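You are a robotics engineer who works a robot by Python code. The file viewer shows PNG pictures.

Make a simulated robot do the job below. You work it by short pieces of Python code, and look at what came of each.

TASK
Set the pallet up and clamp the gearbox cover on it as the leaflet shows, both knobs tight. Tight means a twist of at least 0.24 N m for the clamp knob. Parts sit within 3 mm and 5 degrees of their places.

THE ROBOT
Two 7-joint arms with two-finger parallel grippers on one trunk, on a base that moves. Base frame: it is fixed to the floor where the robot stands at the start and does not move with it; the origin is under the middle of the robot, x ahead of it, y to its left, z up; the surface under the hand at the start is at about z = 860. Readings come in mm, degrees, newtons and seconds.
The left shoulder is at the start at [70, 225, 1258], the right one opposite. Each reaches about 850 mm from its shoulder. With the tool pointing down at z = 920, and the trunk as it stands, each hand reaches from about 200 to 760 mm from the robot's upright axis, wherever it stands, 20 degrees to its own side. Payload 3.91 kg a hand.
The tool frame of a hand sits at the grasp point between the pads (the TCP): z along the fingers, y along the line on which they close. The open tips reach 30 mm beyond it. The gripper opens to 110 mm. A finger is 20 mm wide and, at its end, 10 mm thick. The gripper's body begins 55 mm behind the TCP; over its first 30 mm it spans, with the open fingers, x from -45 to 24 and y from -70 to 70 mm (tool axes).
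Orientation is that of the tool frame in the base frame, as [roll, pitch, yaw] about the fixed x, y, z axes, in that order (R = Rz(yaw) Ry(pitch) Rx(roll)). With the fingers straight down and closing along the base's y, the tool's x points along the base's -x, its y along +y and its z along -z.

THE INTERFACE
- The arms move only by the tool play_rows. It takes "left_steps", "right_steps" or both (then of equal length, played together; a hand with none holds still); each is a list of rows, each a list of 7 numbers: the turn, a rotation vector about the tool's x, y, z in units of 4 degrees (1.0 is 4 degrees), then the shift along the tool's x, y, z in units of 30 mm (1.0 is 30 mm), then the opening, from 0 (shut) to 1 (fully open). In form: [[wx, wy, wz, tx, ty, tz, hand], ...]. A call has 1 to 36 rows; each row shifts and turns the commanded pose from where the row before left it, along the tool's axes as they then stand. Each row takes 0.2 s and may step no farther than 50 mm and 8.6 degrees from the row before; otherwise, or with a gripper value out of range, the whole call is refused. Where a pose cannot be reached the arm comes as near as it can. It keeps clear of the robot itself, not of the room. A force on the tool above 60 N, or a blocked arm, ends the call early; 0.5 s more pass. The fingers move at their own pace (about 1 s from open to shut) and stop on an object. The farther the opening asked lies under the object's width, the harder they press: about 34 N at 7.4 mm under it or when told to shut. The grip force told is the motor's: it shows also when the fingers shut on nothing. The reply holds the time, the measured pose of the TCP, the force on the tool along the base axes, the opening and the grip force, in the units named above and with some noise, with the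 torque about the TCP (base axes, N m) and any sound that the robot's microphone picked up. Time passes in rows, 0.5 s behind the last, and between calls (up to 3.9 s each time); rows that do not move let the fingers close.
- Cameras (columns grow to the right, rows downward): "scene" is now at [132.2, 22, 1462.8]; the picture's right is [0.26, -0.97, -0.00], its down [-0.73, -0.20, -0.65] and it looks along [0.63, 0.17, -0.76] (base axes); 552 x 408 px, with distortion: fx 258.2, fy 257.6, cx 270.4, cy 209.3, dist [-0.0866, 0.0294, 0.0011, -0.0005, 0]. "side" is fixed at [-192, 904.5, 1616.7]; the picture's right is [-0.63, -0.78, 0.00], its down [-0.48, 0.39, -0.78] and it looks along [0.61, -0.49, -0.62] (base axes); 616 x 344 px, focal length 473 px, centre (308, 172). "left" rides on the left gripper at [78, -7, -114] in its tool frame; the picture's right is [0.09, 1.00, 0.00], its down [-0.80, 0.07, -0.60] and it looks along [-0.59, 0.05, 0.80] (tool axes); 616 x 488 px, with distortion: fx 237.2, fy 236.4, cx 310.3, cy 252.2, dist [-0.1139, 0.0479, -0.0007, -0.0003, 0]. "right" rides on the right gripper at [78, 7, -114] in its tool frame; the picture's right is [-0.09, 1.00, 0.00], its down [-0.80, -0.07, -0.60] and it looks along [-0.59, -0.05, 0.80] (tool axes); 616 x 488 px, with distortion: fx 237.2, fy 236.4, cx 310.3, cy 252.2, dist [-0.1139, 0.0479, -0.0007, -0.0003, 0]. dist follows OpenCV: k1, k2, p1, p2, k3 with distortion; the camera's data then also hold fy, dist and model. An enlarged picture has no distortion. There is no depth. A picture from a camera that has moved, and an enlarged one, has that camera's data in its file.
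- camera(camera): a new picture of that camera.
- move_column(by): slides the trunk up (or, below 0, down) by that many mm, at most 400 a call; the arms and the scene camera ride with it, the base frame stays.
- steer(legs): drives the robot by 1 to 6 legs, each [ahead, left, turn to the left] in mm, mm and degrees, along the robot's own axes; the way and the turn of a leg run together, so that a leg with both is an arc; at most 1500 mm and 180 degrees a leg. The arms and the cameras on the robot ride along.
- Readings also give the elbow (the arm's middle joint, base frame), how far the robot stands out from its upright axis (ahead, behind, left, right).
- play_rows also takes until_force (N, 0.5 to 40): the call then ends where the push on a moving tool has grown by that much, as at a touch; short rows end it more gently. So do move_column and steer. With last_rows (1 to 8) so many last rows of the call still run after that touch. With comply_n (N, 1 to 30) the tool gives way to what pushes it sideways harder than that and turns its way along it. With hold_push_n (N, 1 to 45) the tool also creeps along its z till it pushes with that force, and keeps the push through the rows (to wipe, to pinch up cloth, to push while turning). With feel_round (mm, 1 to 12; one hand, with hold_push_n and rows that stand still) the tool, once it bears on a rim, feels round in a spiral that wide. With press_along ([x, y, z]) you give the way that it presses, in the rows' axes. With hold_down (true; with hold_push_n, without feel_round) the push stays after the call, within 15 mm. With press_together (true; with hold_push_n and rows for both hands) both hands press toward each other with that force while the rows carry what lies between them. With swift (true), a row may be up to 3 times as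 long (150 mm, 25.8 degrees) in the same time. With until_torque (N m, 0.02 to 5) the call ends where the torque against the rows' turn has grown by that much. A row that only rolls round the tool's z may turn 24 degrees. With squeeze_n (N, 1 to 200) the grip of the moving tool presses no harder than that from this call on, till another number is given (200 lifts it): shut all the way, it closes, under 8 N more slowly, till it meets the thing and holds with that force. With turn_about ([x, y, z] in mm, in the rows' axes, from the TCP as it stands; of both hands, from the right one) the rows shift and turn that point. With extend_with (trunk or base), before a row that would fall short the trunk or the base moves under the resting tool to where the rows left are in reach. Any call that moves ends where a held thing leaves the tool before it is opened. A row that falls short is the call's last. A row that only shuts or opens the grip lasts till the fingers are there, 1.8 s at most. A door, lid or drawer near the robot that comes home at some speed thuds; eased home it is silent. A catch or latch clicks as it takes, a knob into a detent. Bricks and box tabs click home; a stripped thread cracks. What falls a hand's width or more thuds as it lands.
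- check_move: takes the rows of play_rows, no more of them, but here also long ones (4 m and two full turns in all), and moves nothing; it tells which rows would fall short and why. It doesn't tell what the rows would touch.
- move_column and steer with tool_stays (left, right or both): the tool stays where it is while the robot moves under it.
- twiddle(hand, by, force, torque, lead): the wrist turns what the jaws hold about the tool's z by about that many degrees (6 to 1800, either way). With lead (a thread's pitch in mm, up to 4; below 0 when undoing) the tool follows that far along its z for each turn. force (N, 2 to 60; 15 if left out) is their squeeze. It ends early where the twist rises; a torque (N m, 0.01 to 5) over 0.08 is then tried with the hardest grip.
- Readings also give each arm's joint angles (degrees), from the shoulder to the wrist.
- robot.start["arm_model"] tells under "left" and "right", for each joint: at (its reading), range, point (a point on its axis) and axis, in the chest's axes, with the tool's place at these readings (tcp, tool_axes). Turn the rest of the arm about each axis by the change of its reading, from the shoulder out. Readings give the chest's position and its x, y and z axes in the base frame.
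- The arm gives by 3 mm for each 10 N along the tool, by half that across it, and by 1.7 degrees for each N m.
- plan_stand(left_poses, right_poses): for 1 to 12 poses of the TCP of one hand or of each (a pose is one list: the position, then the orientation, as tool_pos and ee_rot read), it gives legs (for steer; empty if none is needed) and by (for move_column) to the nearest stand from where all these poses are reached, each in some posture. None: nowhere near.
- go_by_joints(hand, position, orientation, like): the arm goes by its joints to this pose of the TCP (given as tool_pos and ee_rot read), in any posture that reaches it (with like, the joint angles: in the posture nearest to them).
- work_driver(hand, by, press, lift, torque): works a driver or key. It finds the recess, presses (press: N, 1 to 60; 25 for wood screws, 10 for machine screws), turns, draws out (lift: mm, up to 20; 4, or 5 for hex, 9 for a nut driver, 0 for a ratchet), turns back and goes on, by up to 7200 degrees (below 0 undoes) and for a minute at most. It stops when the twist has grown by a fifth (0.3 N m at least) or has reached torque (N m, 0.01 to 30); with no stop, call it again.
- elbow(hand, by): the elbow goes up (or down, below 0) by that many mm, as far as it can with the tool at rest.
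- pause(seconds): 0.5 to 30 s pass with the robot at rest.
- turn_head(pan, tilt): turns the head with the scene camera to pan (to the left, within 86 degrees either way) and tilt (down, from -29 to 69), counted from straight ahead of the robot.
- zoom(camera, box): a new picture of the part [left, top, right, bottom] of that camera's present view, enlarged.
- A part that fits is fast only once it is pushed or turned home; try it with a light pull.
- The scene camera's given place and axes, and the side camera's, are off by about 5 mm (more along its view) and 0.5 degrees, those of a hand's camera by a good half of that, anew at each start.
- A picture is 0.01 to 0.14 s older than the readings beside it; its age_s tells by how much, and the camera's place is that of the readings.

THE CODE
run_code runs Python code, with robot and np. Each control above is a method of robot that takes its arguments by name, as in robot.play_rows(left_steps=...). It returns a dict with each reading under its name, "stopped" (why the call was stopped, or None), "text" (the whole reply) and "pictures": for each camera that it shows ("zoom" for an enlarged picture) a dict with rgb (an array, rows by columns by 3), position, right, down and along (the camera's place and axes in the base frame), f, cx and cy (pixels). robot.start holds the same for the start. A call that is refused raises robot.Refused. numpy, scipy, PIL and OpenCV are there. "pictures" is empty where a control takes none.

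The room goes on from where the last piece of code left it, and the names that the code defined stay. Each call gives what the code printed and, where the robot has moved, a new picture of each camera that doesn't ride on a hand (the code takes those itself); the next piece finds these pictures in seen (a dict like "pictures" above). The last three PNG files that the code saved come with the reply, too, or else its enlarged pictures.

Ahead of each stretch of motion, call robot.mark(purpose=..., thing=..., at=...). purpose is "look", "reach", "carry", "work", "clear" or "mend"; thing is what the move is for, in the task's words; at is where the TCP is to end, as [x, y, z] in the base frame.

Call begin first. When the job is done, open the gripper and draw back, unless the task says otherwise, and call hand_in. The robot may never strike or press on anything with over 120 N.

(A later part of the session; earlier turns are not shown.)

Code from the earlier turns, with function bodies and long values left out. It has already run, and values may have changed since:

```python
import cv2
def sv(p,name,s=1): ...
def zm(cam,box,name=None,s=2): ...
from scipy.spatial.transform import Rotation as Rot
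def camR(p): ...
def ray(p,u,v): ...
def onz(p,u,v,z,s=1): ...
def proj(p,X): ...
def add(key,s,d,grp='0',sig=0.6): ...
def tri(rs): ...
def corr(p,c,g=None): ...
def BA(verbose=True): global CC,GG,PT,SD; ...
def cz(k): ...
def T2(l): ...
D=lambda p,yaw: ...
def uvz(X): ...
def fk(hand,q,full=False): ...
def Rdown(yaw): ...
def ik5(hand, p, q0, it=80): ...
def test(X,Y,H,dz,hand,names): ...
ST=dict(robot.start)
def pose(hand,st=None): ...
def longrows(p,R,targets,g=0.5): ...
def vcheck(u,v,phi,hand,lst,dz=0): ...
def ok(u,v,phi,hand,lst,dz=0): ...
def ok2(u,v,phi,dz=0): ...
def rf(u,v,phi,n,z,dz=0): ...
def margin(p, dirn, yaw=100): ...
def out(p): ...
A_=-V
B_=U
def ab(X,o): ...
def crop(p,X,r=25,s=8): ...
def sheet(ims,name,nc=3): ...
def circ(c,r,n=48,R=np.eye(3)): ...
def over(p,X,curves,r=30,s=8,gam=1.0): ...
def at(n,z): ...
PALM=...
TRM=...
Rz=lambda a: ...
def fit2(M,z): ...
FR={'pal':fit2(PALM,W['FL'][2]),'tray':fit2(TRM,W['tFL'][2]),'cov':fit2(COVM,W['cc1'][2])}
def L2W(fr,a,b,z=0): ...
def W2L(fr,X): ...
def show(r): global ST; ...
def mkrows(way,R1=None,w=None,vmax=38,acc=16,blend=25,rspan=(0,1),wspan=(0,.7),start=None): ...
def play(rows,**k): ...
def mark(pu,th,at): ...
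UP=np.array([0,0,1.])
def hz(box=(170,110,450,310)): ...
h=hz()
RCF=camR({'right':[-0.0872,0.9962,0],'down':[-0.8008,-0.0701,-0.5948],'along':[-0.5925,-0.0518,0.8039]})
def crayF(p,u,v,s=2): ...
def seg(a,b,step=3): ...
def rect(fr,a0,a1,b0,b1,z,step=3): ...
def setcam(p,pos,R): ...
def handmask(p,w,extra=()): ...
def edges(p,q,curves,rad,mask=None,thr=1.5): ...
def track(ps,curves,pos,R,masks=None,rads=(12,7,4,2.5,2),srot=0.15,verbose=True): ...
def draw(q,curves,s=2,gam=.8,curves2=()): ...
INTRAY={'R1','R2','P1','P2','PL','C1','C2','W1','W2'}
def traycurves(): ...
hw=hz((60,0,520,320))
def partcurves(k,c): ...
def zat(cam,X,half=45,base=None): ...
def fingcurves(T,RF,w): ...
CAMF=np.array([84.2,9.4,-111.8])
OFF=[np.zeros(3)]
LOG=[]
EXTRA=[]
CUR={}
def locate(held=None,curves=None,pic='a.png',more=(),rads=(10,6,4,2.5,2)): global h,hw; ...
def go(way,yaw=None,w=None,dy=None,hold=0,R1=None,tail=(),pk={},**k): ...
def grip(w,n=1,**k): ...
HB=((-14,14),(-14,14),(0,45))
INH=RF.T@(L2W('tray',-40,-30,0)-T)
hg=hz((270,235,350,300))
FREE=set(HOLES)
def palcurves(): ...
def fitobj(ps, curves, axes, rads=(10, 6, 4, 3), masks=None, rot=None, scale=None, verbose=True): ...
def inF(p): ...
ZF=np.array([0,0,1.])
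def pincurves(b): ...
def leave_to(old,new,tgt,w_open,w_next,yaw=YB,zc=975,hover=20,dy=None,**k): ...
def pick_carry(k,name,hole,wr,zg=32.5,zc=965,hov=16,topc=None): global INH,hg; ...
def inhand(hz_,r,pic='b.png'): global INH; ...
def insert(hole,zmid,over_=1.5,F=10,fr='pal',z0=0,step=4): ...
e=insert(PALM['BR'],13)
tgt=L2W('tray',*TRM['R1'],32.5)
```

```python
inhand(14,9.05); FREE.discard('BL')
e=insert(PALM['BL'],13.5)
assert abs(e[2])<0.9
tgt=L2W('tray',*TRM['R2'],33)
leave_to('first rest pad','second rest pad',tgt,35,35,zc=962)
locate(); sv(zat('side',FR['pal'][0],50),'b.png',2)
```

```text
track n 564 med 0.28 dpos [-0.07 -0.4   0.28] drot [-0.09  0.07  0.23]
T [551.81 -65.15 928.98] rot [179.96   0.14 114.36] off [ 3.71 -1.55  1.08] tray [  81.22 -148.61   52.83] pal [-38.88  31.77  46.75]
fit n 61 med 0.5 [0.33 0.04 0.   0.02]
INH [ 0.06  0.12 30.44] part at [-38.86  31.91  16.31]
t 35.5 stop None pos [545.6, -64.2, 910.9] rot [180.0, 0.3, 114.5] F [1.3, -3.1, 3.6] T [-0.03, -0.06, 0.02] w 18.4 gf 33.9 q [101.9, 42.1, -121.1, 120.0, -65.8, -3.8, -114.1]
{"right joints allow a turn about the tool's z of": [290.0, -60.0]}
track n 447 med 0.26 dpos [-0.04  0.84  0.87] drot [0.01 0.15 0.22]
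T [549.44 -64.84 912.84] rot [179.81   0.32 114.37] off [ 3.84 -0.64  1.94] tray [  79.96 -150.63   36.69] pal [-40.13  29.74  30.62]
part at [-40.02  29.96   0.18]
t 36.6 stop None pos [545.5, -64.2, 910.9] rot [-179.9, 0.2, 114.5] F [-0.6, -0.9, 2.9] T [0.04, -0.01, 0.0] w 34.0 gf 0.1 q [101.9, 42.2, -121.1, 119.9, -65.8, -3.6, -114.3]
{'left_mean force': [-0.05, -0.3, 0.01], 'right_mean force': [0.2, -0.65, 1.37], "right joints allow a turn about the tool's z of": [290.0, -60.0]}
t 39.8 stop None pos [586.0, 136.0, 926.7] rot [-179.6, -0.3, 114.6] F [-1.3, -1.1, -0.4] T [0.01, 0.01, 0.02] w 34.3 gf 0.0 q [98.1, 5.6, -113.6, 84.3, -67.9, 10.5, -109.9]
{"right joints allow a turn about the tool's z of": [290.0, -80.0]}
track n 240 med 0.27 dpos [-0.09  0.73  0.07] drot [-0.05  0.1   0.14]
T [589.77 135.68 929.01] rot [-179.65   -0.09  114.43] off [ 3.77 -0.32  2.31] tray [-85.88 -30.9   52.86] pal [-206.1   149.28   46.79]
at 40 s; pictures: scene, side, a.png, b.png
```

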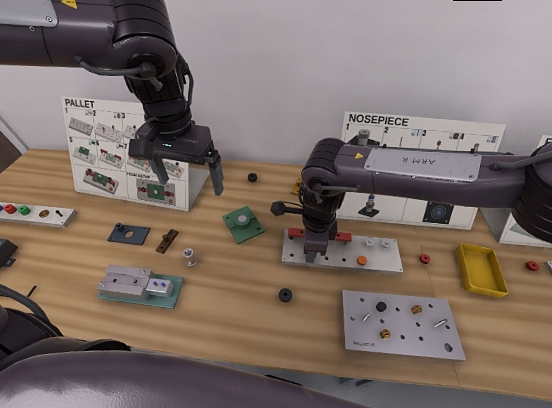

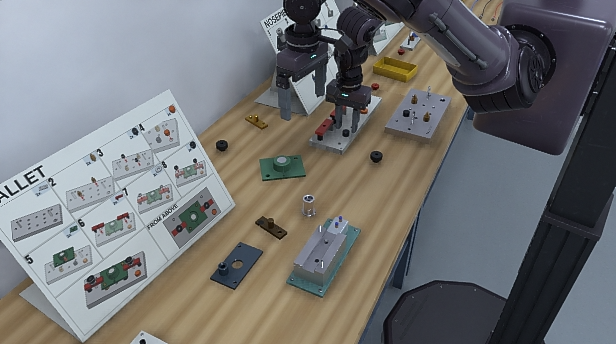

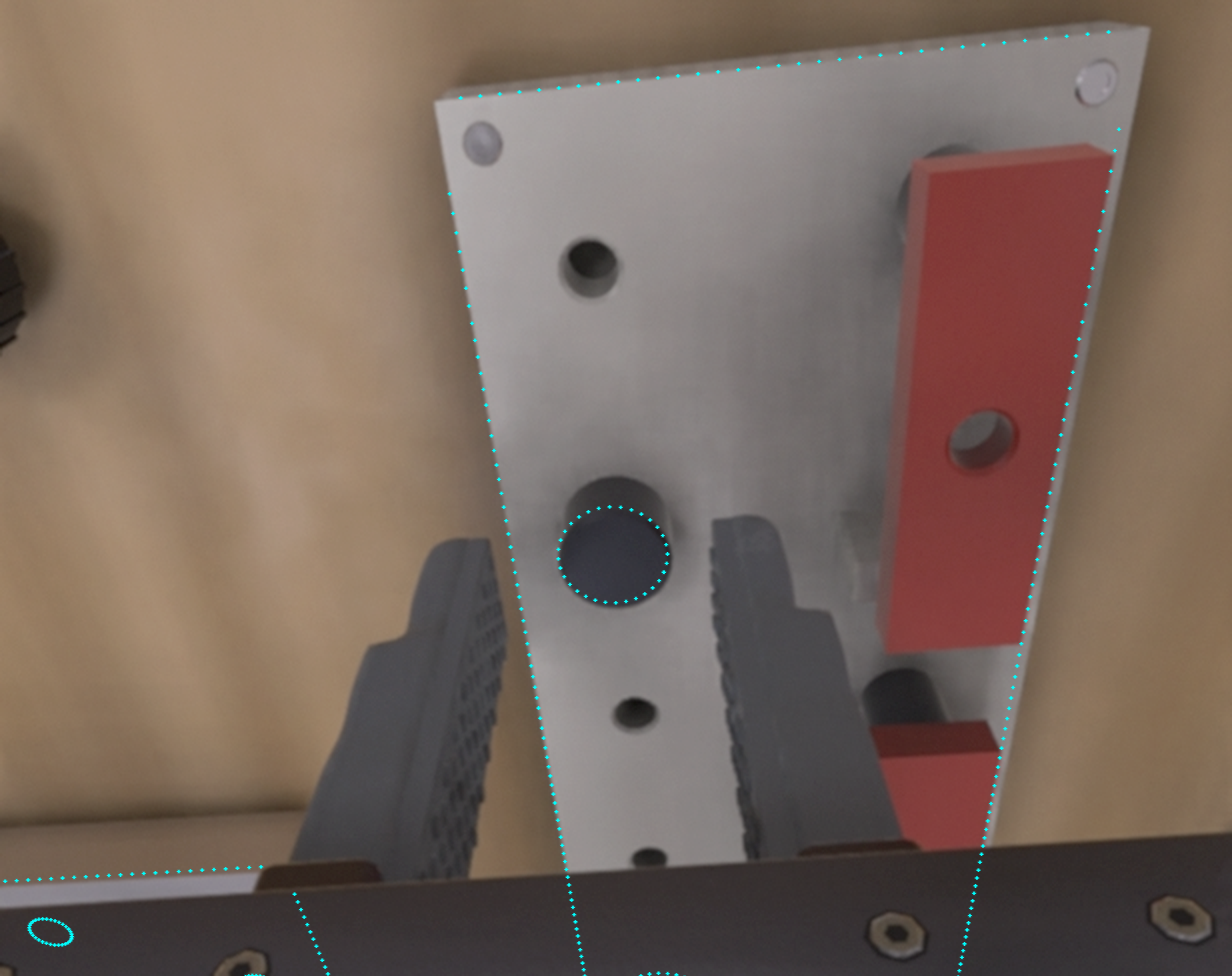

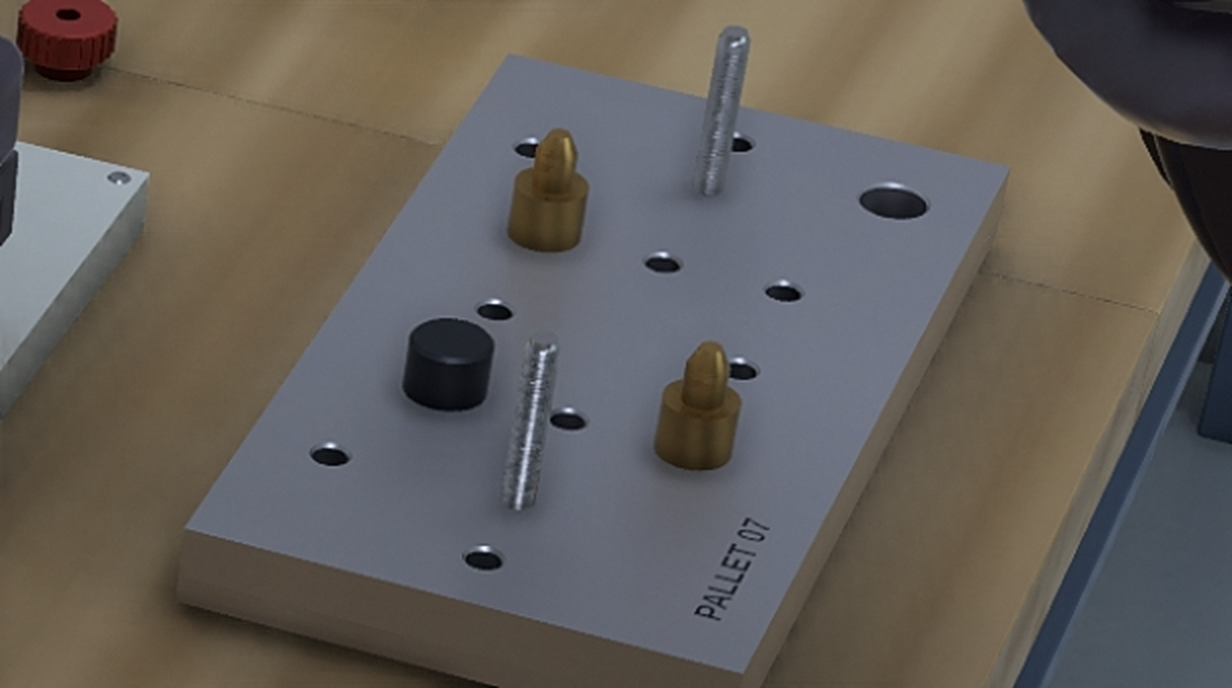

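```python
def partcurves(k,c):
    if k[0]=='R': return []
    if k=='PL': return [circ(c+UP*9.3,11.8,32)]
    if k[0]=='W': return [circ(c+UP*12.7,11.9,32)]
    return []
def traycurves(): 
    return rect('tray',-155,155,-50,50,0)+[c for k in INTRAY for c in partcurves(k,L2W('tray',*TRM[k]))]+[circ(L2W('tray',*TRM[k]),5.05,32) for k in('R1','R2','P1','P2') if k not in INTRAY]
locate(pic=None)
pick_carry('R2','second rest pad','FR',(15,21),zg=33)
inhand(14,9.05)
```

```text
track n 279 med 0.29 dpos [ 0.51  0.28 -0.05] drot [ 0.05 -0.01  0.05]
T [589.98 135.65 929.12] rot [-179.52   -0.2   114.44] off [ 3.98 -0.35  2.42] tray [-85.76 -30.72  52.96] pal [-205.98  149.46   46.89]
t 40.9 stop None pos [586.5, 134.9, 907.5] rot [-179.6, -0.3, 114.6] F [-1.0, -0.4, 0.6] T [0.04, -0.02, 0.02] w 34.3 gf 0.1 q [96.0, 5.0, -115.0, 82.6, -66.3, 9.3, -110.7]
{"right joints allow a turn about the tool's z of": [290.0, -80.0]}
t 41.9 stop None pos [586.4, 135.1, 907.4] rot [-179.6, -0.2, 114.6] F [0.1, -0.7, 0.4] T [-0.01, 0.0, 0.01] w 18.3 gf 33.8 q [96.0, 4.9, -115.0, 82.5, -66.4, 9.4, -110.7]
{'left_mean force': [-0.15, 0.3, 0.02], 'right_mean force': [0.0, 0.04, 0.06], "right joints allow a turn about the tool's z of": [290.0, -80.0]}
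track n 229 med 0.25 dpos [ 0.77  0.82 -3.65] drot [-0.08  0.06  0.03]
T [590.82 135.15 906.4 ] rot [-179.51   -0.05  114.39] off [ 4.42  0.05 -1.  ] tray [-84.95 -30.17  30.25] pal [-205.18  150.02   24.17]
in hand [ 0.02  0.42 30.25]
t 45.7 stop None pos [525.9, -163.2, 926.3] rot [-179.6, -0.3, 114.6] F [-0.4, 1.0, 0.1] T [-0.01, 0.0, 0.0] w 18.3 gf 34.0 q [108.2, 65.6, -126.3, 130.4, -70.2, -6.4, -127.5]
{"right joints allow a turn about the tool's z of": [300.0, -40.0]}
track n 427 med 0.25 dpos [0.41 0.11 1.32] drot [-0.    0.01  0.07]
T [ 530.22 -163.53  926.85] rot [-179.48   -0.15  114.31] off [ 4.32 -0.33  0.55] tray [ 161.83 -208.99   50.7 ] pal [ 41.81 -28.53  44.63]
fit n 59 med 0.54 [-0.14 -0.26  0.    0.01]
INH [-0.12  0.16 30.25] part at [ 41.85 -28.64  14.38]
at 46 s; pictures: scene, side, a.png, b.png
```

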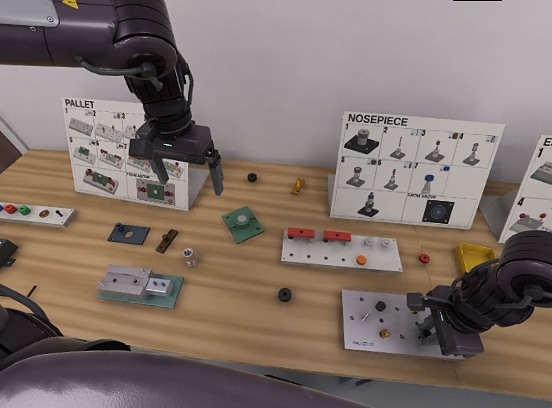

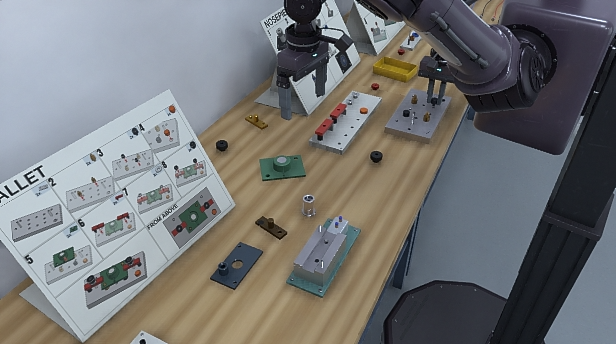

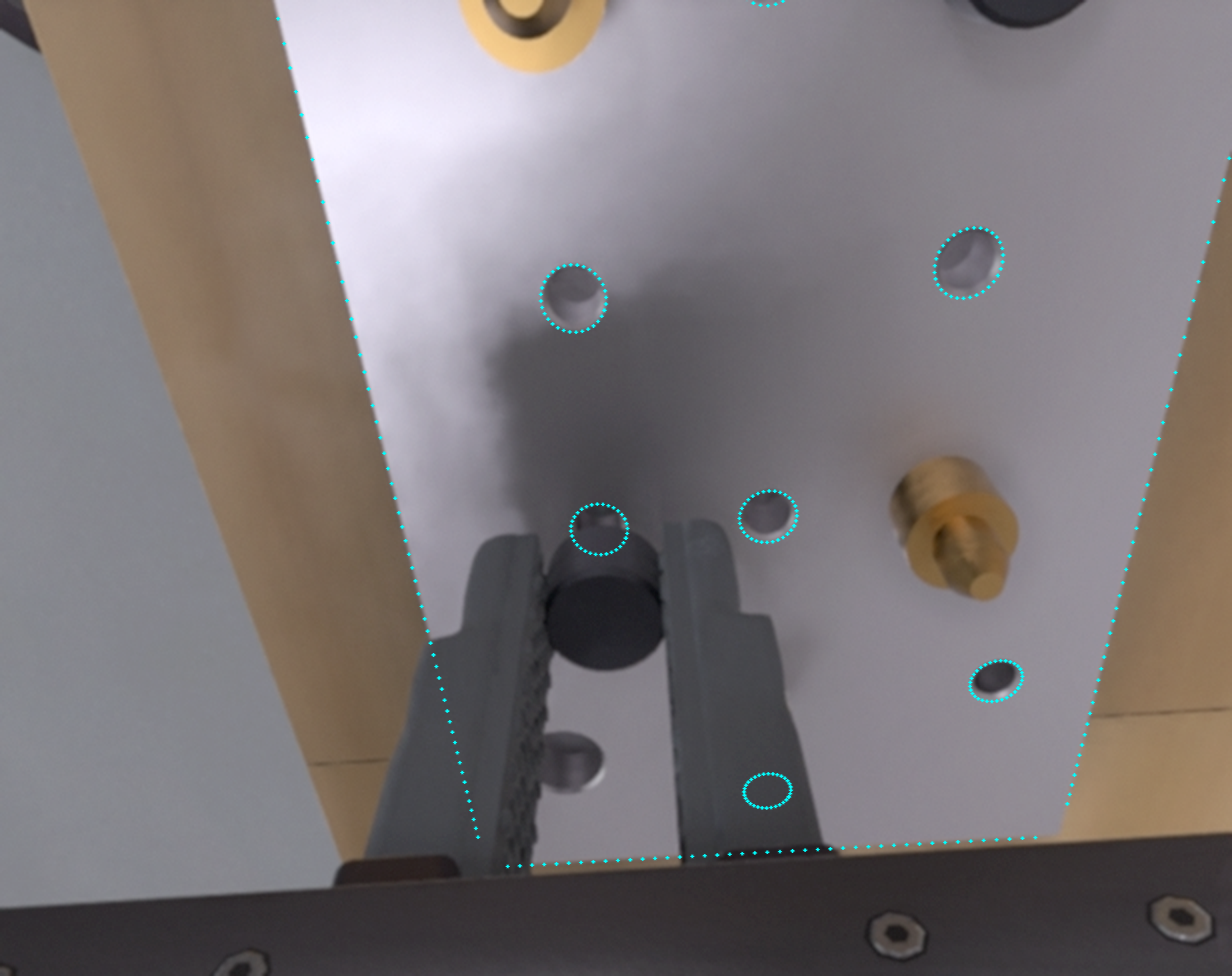

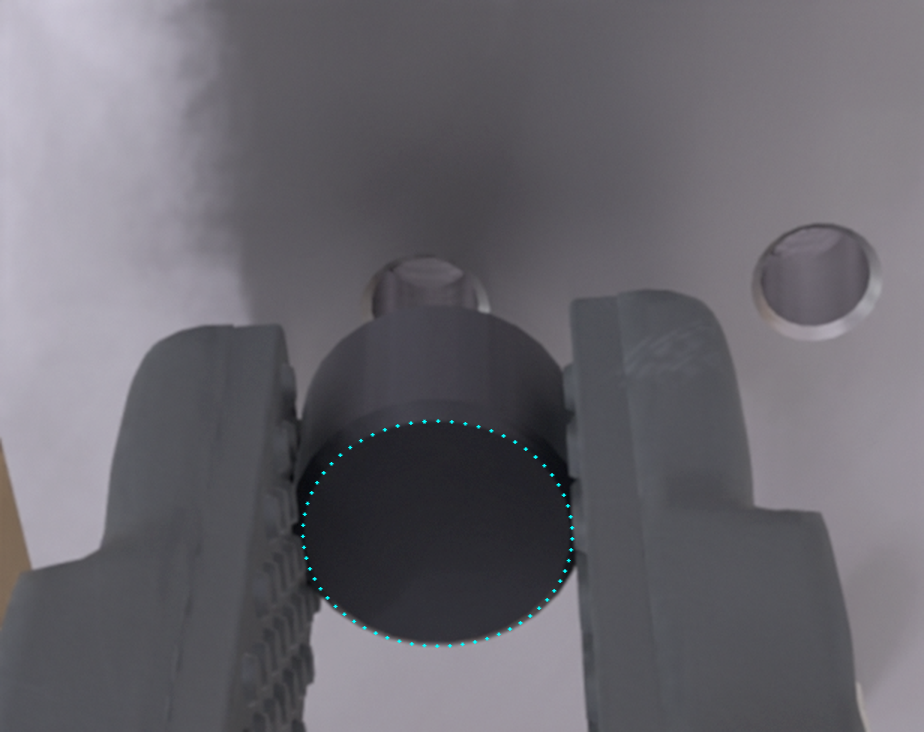

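```python
def wbox(fr,a,b,z): return np.array([L2W(fr,x,y,zz) for x in a for y in b for zz in z])
OCC={'C1':wbox('tray',(-147,-71),(12,38),(15,31)),'C2':wbox('tray',(-52,24),(12,38),(15,31))}
def fullmask(p,pos,R,w,held):
    m=handmask(p,w,[held] if held else ()); q=setcam(p,pos,R)
    for P in OCC.values():
        if ((P-pos)@R[:,2]).min()>10: cv2.fillConvexPoly(m,cv2.convexHull(proj(q,P).astype(np.int32)),1)
    return m
def locate(held=None,curves=None,pic='a.png',more=(),rads=(10,6,4,2.5,2)):
    global hw,h
    hw=hz((60,0,560,320)); h=hz()
    p0,R0=pose('right'); w=ST['right_width']
    cv_=curves if curves is not None else traycurves()+palcurves()+EXTRA
    c0=p0+OFF[0]+R0@CAMF
    pos,R=track([hw,h],cv_,c0,camR(h),[fullmask(x,c0,camR(h),w,held) for x in(hw,h)],rads=rads)
    RF=R@RCF.T; T=pos-RF@CAMF; OFF[0]=T-p0; CUR.update(T=T,R=RF,cam=(pos,R))
    LOG.append(dict(T=T,R=RF,p0=p0,R0=R0,cpos=h['position'],cR=camR(h),base=ST['robot x, y, heading']))
    print('T',T,'rot',Rot.from_matrix(RF).as_euler('xyz',degrees=True),'off',OFF[0],'tray',W2L('tray',T),'pal',W2L('pal',T))
    if pic: draw(setcam(h,pos,R),cv_,1.5,curves2=more).save(pic)
    return T,RF
FREE.discard('FR')
e=insert(PALM['FR'],12.5)
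assert abs(e[2])<0.9
tgt=L2W('tray',*TRM['PL'],32.5)
leave_to('second rest pad','orange plug',tgt,35,39,zc=960)
locate(); sv(zat('side',FR['pal'][0],50),'b.png',2)
```

```text
t 47.3 stop None pos [523.2, -159.1, 911.7] rot [-179.7, -0.2, 114.6] F [1.1, -2.0, 5.4] T [0.01, -0.08, 0.0] w 18.3 gf 34.2 q [105.7, 64.6, -127.0, 129.5, -68.1, -8.7, -127.8]
{"right joints allow a turn about the tool's z of": [300.0, -40.0]}
track n 380 med 0.26 dpos [ 1.06 -2.37  0.26] drot [ 0.07 -0.02  0.04]
T [ 528.11 -162.19  912.68] rot [-179.61   -0.09  114.32] off [ 4.91 -3.09  0.98] tray [ 159.74 -210.36   36.53] pal [ 39.72 -29.9   30.46]
part at [ 39.79 -29.95   0.21]
t 48.8 stop None pos [523.7, -158.6, 911.8] rot [-179.5, -0.3, 114.6] F [0.3, 0.2, -0.1] T [0.01, 0.03, -0.01] w 34.4 gf 0.0 q [105.7, 64.6, -126.9, 129.4, -68.2, -8.3, -127.9]
{'left_mean force': [0.13, -0.23, -0.06], 'right_mean force': [-0.37, -0.27, 1.05], "right joints allow a turn about the tool's z of": [300.0, -40.0]}
t 51.9 stop None pos [640.8, 15.5, 927.3] rot [-179.7, -0.1, 114.6] F [-0.1, -0.6, 0.4] T [0.0, 0.02, -0.01] w 37.8 gf 0.0 q [100.3, 26.2, -116.7, 93.3, -67.3, 8.1, -122.4]
{"right joints allow a turn about the tool's z of": [300.0, -60.0]}
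track n 514 med 0.27 dpos [ 0.35  1.7  -0.92] drot [-0.13 -0.11  0.1 ]
T [645.63  13.94 927.39] rot [-179.62   -0.09  114.39] off [ 4.83 -1.56  0.09] tray [ 48.07 -30.47  51.24] pal [-72.15 149.87  45.16]
at 52 s; pictures: scene, side, a.png, b.png
```

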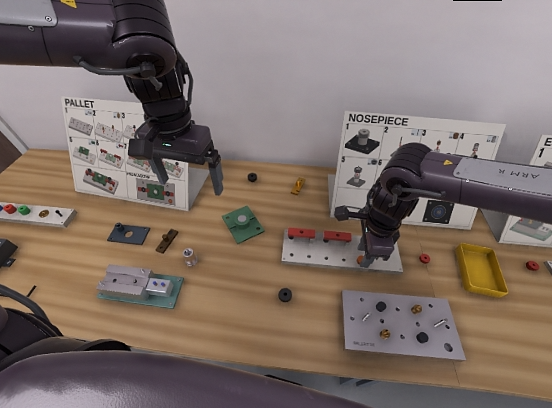

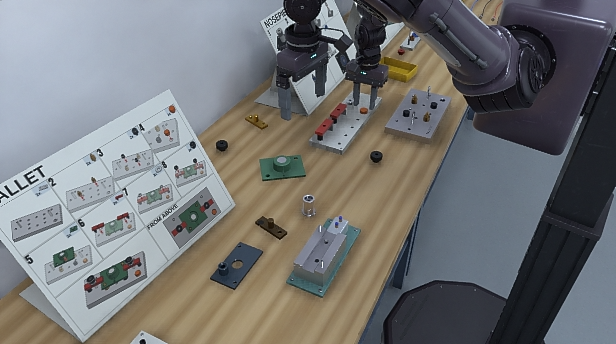

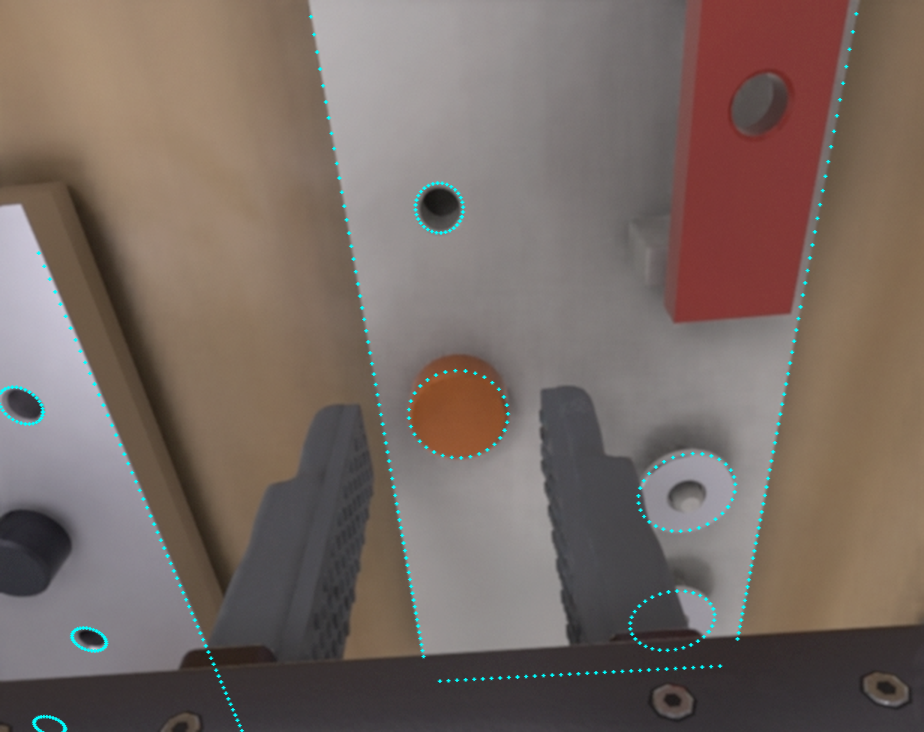

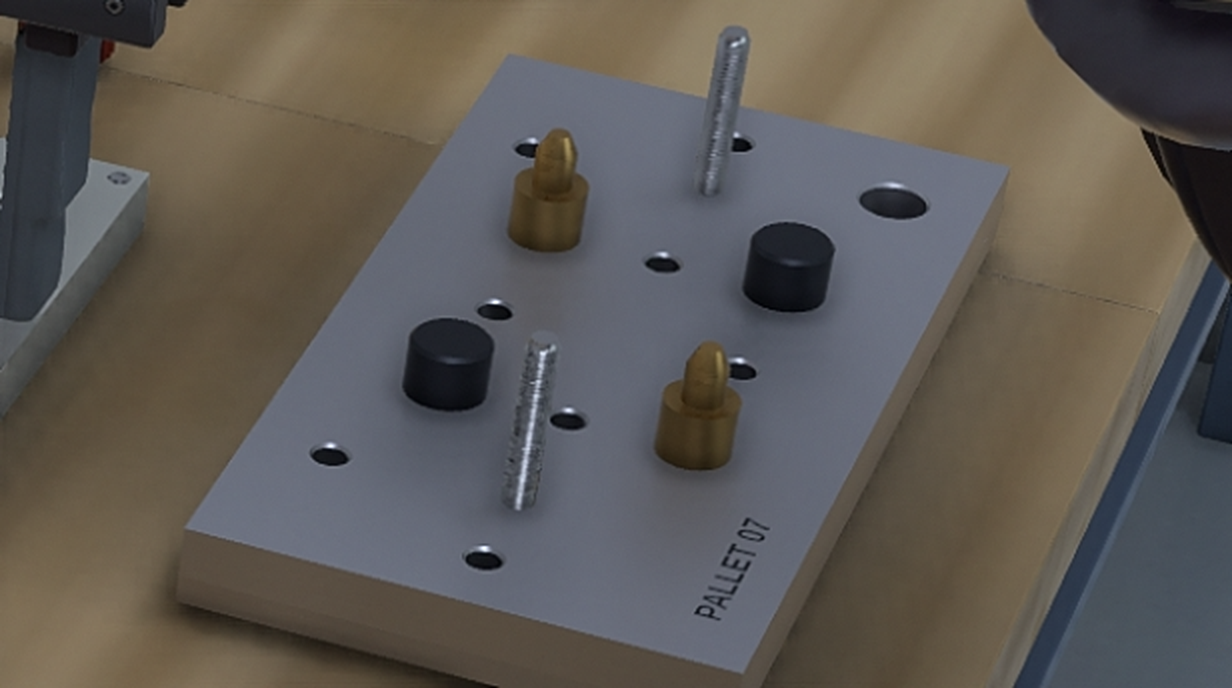

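```python
pick_carry('PL','orange plug','BIG',(20,25),zg=32.3,zc=984)
inhand(10,11); sv(zat('side',FR['pal'][0],50),'c.png',2)
q=setcam(hz((265,165,355,240)),*CUR['cam']); c0=L2W('pal',*PALM['BIG'])
x,c=fitobj([q],[circ(c0,9,96)],[A_,B_],scale=c0,masks=[handmask(q,23,[((-11,11),(-12,12),(20,36))])]); draw(q,[circ(c0,9,48)],1.5).save('a.png')
```

```text
t 53.2 stop None pos [641.7, 13.3, 909.5] rot [-179.7, -0.1, 114.6] F [-0.1, -0.6, 0.0] T [-0.03, 0.01, 0.01] w 37.8 gf 0.0 q [98.3, 25.8, -117.6, 92.1, -65.6, 6.8, -123.1]
{"right joints allow a turn about the tool's z of": [300.0, -60.0]}
t 53.9 stop None pos [642.0, 13.4, 909.5] rot [-179.7, -0.1, 114.5] F [0.7, 0.0, -1.0] T [0.02, -0.02, 0.0] w 22.8 gf 34.2 q [98.3, 25.7, -117.6, 91.9, -65.7, 6.9, -123.0]
{'left_mean force': [0.54, -0.02, 0.14], 'right_mean force': [0.13, 0.12, -0.22], "right joints allow a turn about the tool's z of": [300.0, -60.0]}
track n 380 med 0.26 dpos [1.21 1.77 0.67] drot [-0.08 -0.53 -0.22]
T [646.8   13.27 910.22] rot [-179.16   -0.19  114.36] off [ 4.8  -0.13  0.72] tray [ 49.16 -29.67  34.07] pal [-71.06 150.67  28.  ]
in hand [-0.95  0.17 34.07]
t 57.6 stop None pos [536.0, -218.0, 929.6] rot [-179.9, -0.1, 114.6] F [0.2, 0.2, -0.3] T [0.02, 0.01, 0.0] w 22.1 gf 33.8 q [111.3, 78.5, -128.0, 129.0, -73.9, -7.3, -140.9]
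{"right joints allow a turn about the tool's z of": [310.0, -30.0]}
track n 345 med 0.24 dpos [-0.39 -0.31 -0.72] drot [-0.07 -0.1   0.13]
T [ 540.23 -218.51  929.61] rot [-179.94   -0.09  114.41] off [ 4.23 -0.51  0.01] tray [ 216.02 -222.64   53.46] pal [ 96.01 -42.12  47.39]
fit n 59 med 0.22 [-0.5   0.01  0.    0.03]
INH [-1.45  0.18 34.07] part at [ 97.41 -41.96  13.31]
fit n 36 med 0.46 [-0.08 -0.25  0.   -0.19]
at 58 s; pictures: scene, side, b.png, c.png, a.png
```

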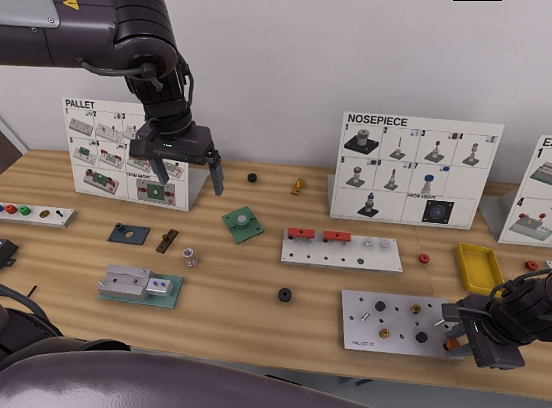

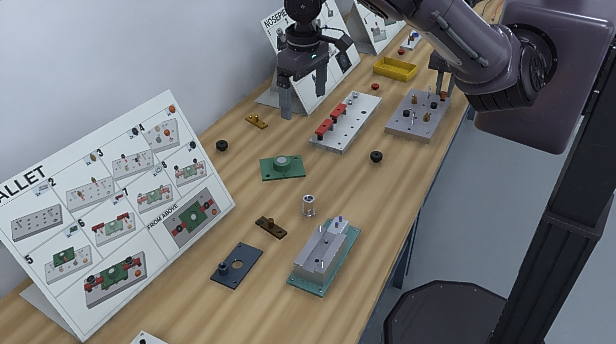

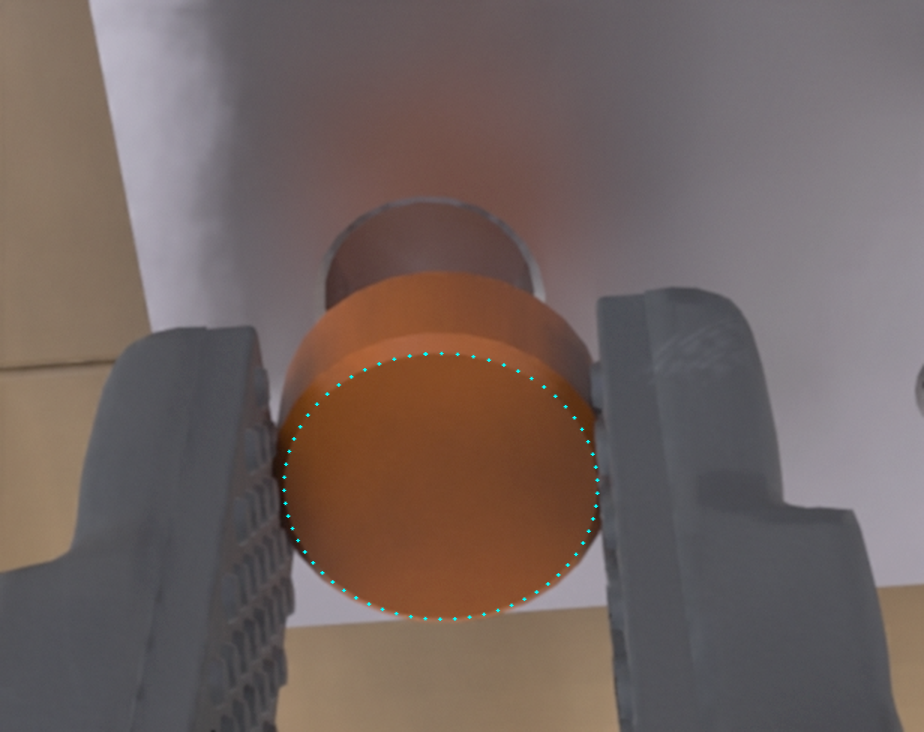

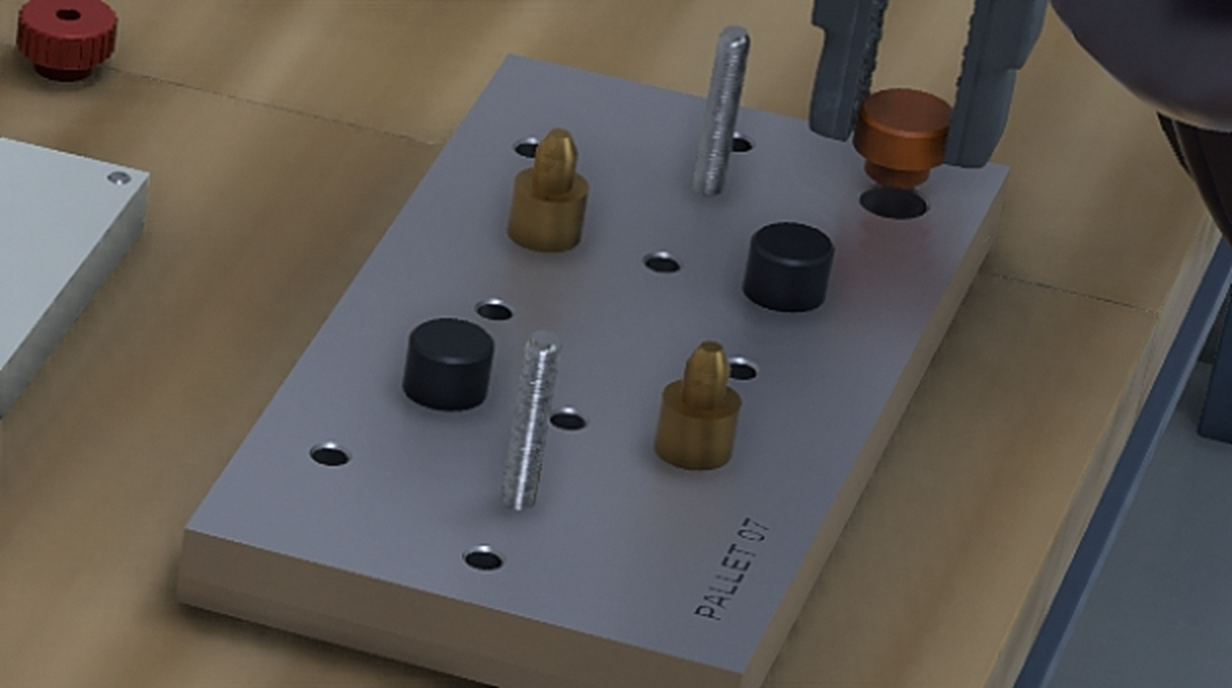

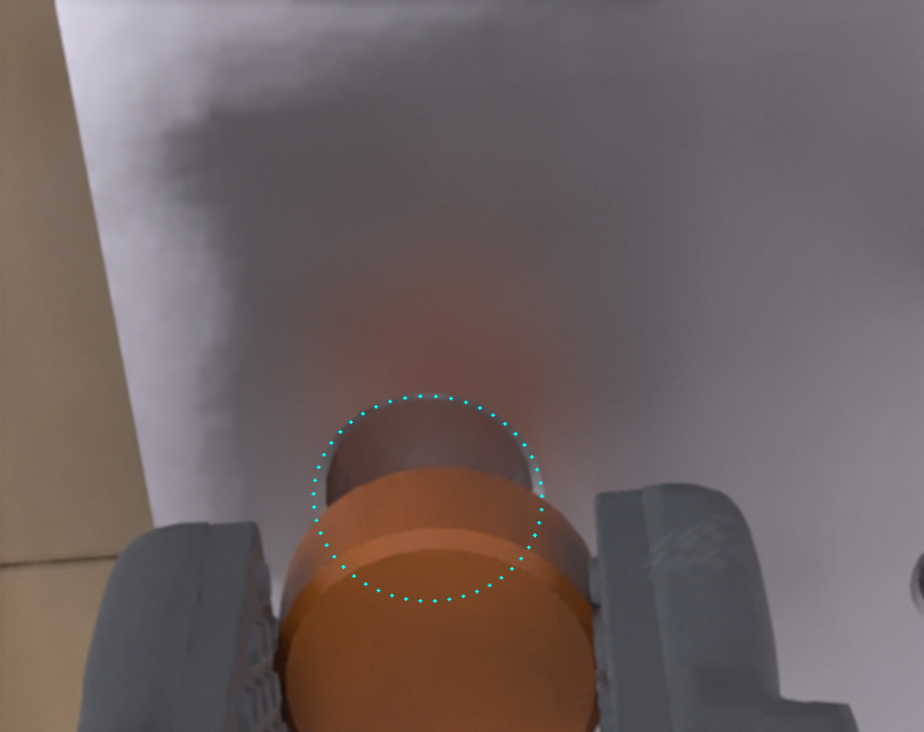

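```python
def fixedviews(X,half=50,curves=None,w=None):
    out=[]
    for cam in('side','scene'):
        p=zat(cam,X,half if cam=='side' else half*1.1); cv_=curves or palcurves()
        m=np.zeros(p['rgb'].shape[:2],np.uint8); ww=ST['right_width']
        bx=[((-14,14),(-ww/2-19,ww/2+19),(-60,40)),((-48,27),(-72,72),(-130,-52)),((55,105),(-20,35),(-150,-95))]
        Ps=[CUR['T']+np.array([[x,y,z] for x in a for y in b for z in c])@CUR['R'].T for a,b,c in bx]+list(OCC.values())
        for P in Ps: cv2.fillConvexPoly(m,cv2.convexHull(proj(p,P).astype(np.int32)),1)
        R=camR(p); x,_=fitobj([p],cv_,[R[:,0],R[:,1]],masks=[m],rads=(8,5,3,2) if cam=='scene' else (3,2))
        out.append(setcam(p,p['position']-x[0]*R[:,0]-x[1]*R[:,1],R))
    return out
T,RF=locate(HB,pic=None)
ps,pc=fixedviews(T-UP*40); g=setcam(hz((265,185,355,260)),*CUR['cam'])
c0=T+RF@INH
x,c=fitobj([g,ps,pc],[circ(c0+UP*10,11,64)],[A_,B_,UP],rads=(3,2,1.5))
c1=c0+x[0]*A_+x[1]*B_+x[2]*UP; cc=lambda c1:[circ(c1+UP*10,11),circ(c1,12),circ(c1-UP*8,7.5),circ(L2W('pal',95,-43),8.8)]
sheet([over(p,c0,cc(k),45,6) for k in(c0,c1) for p in(ps,pc)],'a.png',2)
```

```text
track n 345 med 0.25 dpos [0.24 0.11 0.02] drot [-0.07 -0.12  0.12]
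T [ 540.24 -218.48  929.65] rot [-179.92   -0.09  114.41] off [ 4.24 -0.48  0.05] tray [ 216.   -222.62   53.5 ] pal [ 96.   -42.09  47.42]
fit n 267 med 0.23 [ 0.17 -0.08  0.    0.  ]
fit n 80 med 0.17 [-0.32 -0.3   0.    0.  ]
fit n 158 med 0.26 [-0.38  0.05  0.74  0.    0.  ]
at 58 s; pictures: a.png
```

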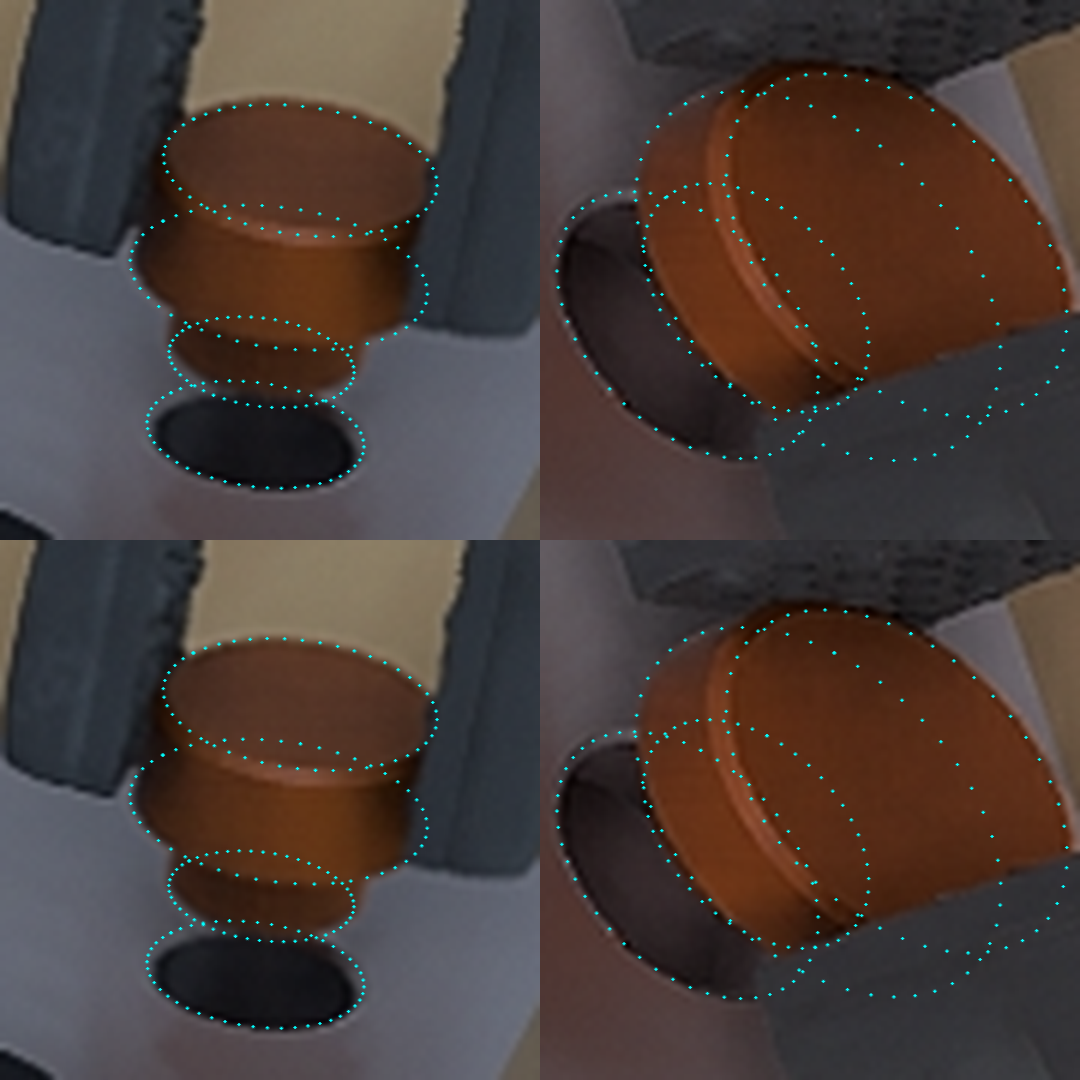

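```python
INH=RF.T@(c1-T); print(INH)
e=insert((95,-43.1),10.5,step=3)
print(ST['text'][-300:])
sv(zat('side',L2W('pal',95,-43),50),'b.png',2)
```

```text
[-1.06  0.24 33.33]
t 59.2 stop None pos [533.5, -215.1, 914.7] rot [-179.9, -0.1, 114.5] F [1.1, -0.8, 5.7] T [0.0, 0.02, -0.01] w 22.1 gf 34.3 q [105.4, 78.1, -124.9, 128.1, -72.2, -9.6, -141.4]
{"right joints allow a turn about the tool's z of": [310.0, -30.0], 'heard': 'snap'}
track n 336 med 0.25 dpos [ 0.61 -1.2   0.82] drot [-0.11 -0.02  0.12]
T [ 538.43 -216.91  915.68] rot [-179.96   -0.02  114.43] off [ 4.93 -1.81  0.98] tray [ 213.82 -223.62   39.53] pal [ 93.82 -43.1   33.45]
part at [ 94.87 -42.88   0.12]
30.0]
trunk travel left (down, up): [-754.0, 186.0]
robot x, y, heading: [132.4, -5.0, 15.2]
stands out: [485.0, 265.0, 507.0, 588.0]
chest position: [136.4, -4.8, 1260.4]
chest axes: [[0.963, 0.2694, -0.0029], [-0.2694, 0.963, 0.0002], [0.0028, 0.0006, 1.0]]
head pan, tilt: [15.2, 49.4]
heard: snap
at 59 s; pictures: scene, side, a.png, b.png
```

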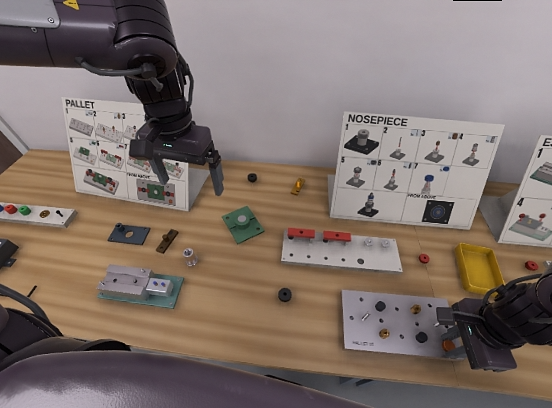

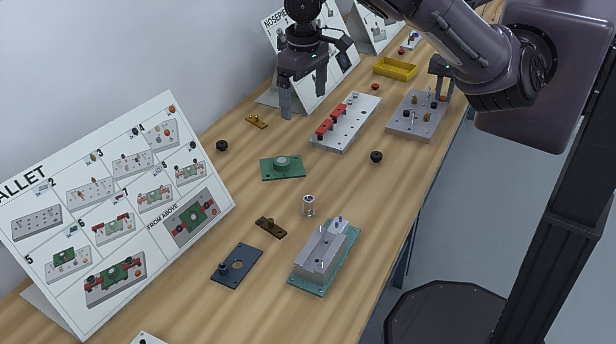

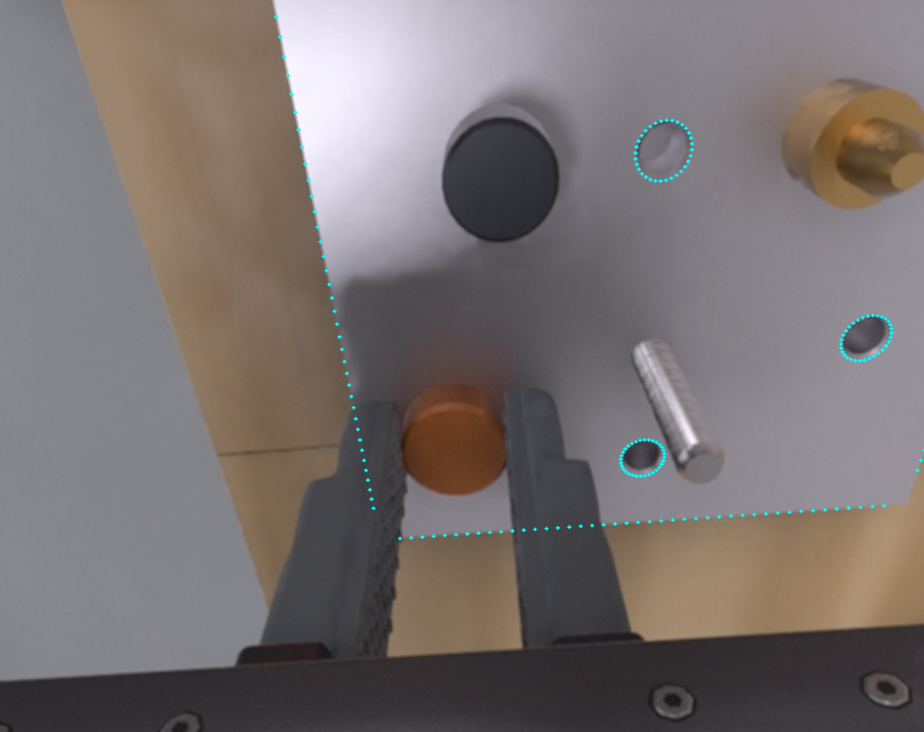

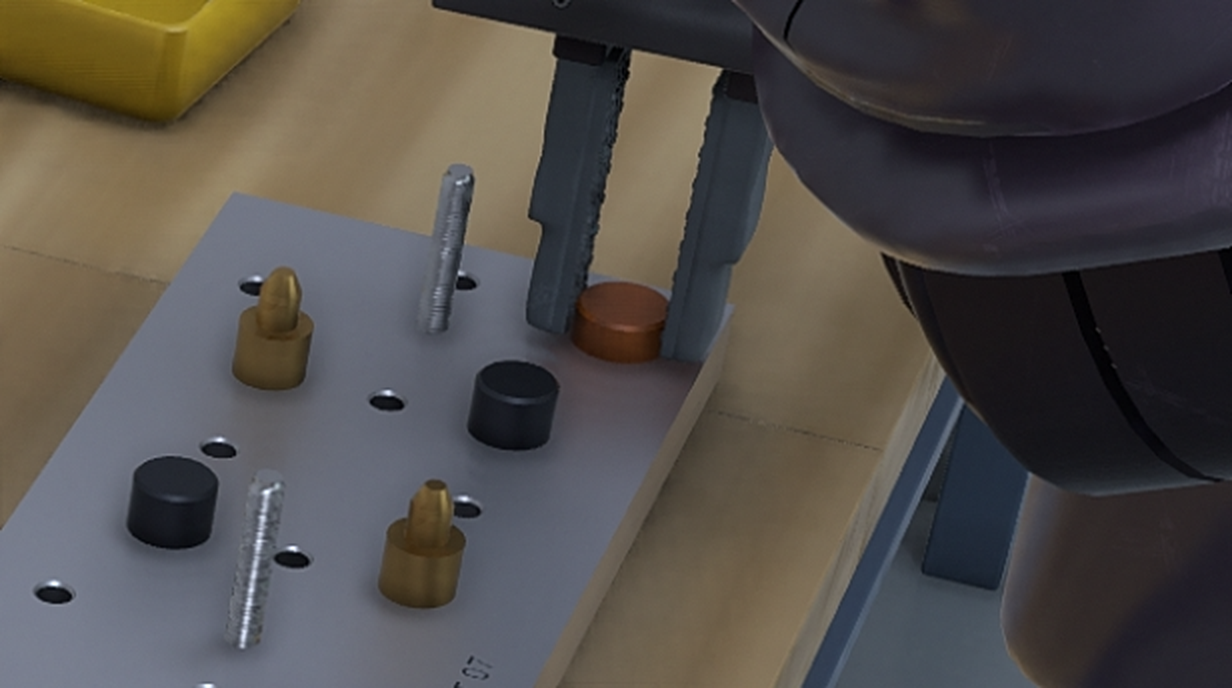

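```python
mark('work','orange plug',CUR['T'])
play([[0,0,0,0,0,-1.4/30,0]]*2+[[0,0,0,0,0,0,0]]*2)
T,RF=locate(HB,pic=None); print(W2L('pal',T+RF@INH))
```

```text
t 60.1 stop None pos [533.6, -215.2, 914.7] rot [-179.9, -0.2, 114.6] F [-0.3, 2.0, -1.3] T [0.04, -0.01, 0.0] w 22.1 gf 34.1 q [105.4, 78.3, -124.9, 128.1, -72.2, -9.4, -141.5]
{'left_mean force': [0.11, 0.4, -0.09], 'right_mean force': [-1.0, 1.38, -0.68], "right joints allow a turn about the tool's z of": [310.0, -30.0]}
track n 339 med 0.25 dpos [ 0.13  0.24 -0.07] drot [-0.12 -0.03  0.13]
T [ 538.48 -216.96  915.69] rot [-179.9    -0.14  114.44] off [ 4.88 -1.76  0.99] tray [ 213.89 -223.6    39.54] pal [ 93.88 -43.07  33.47]
[ 94.87 -42.89   0.14]
at 60 s; pictures: scene, side, 377_zoom.png, 378_zoom.png
```

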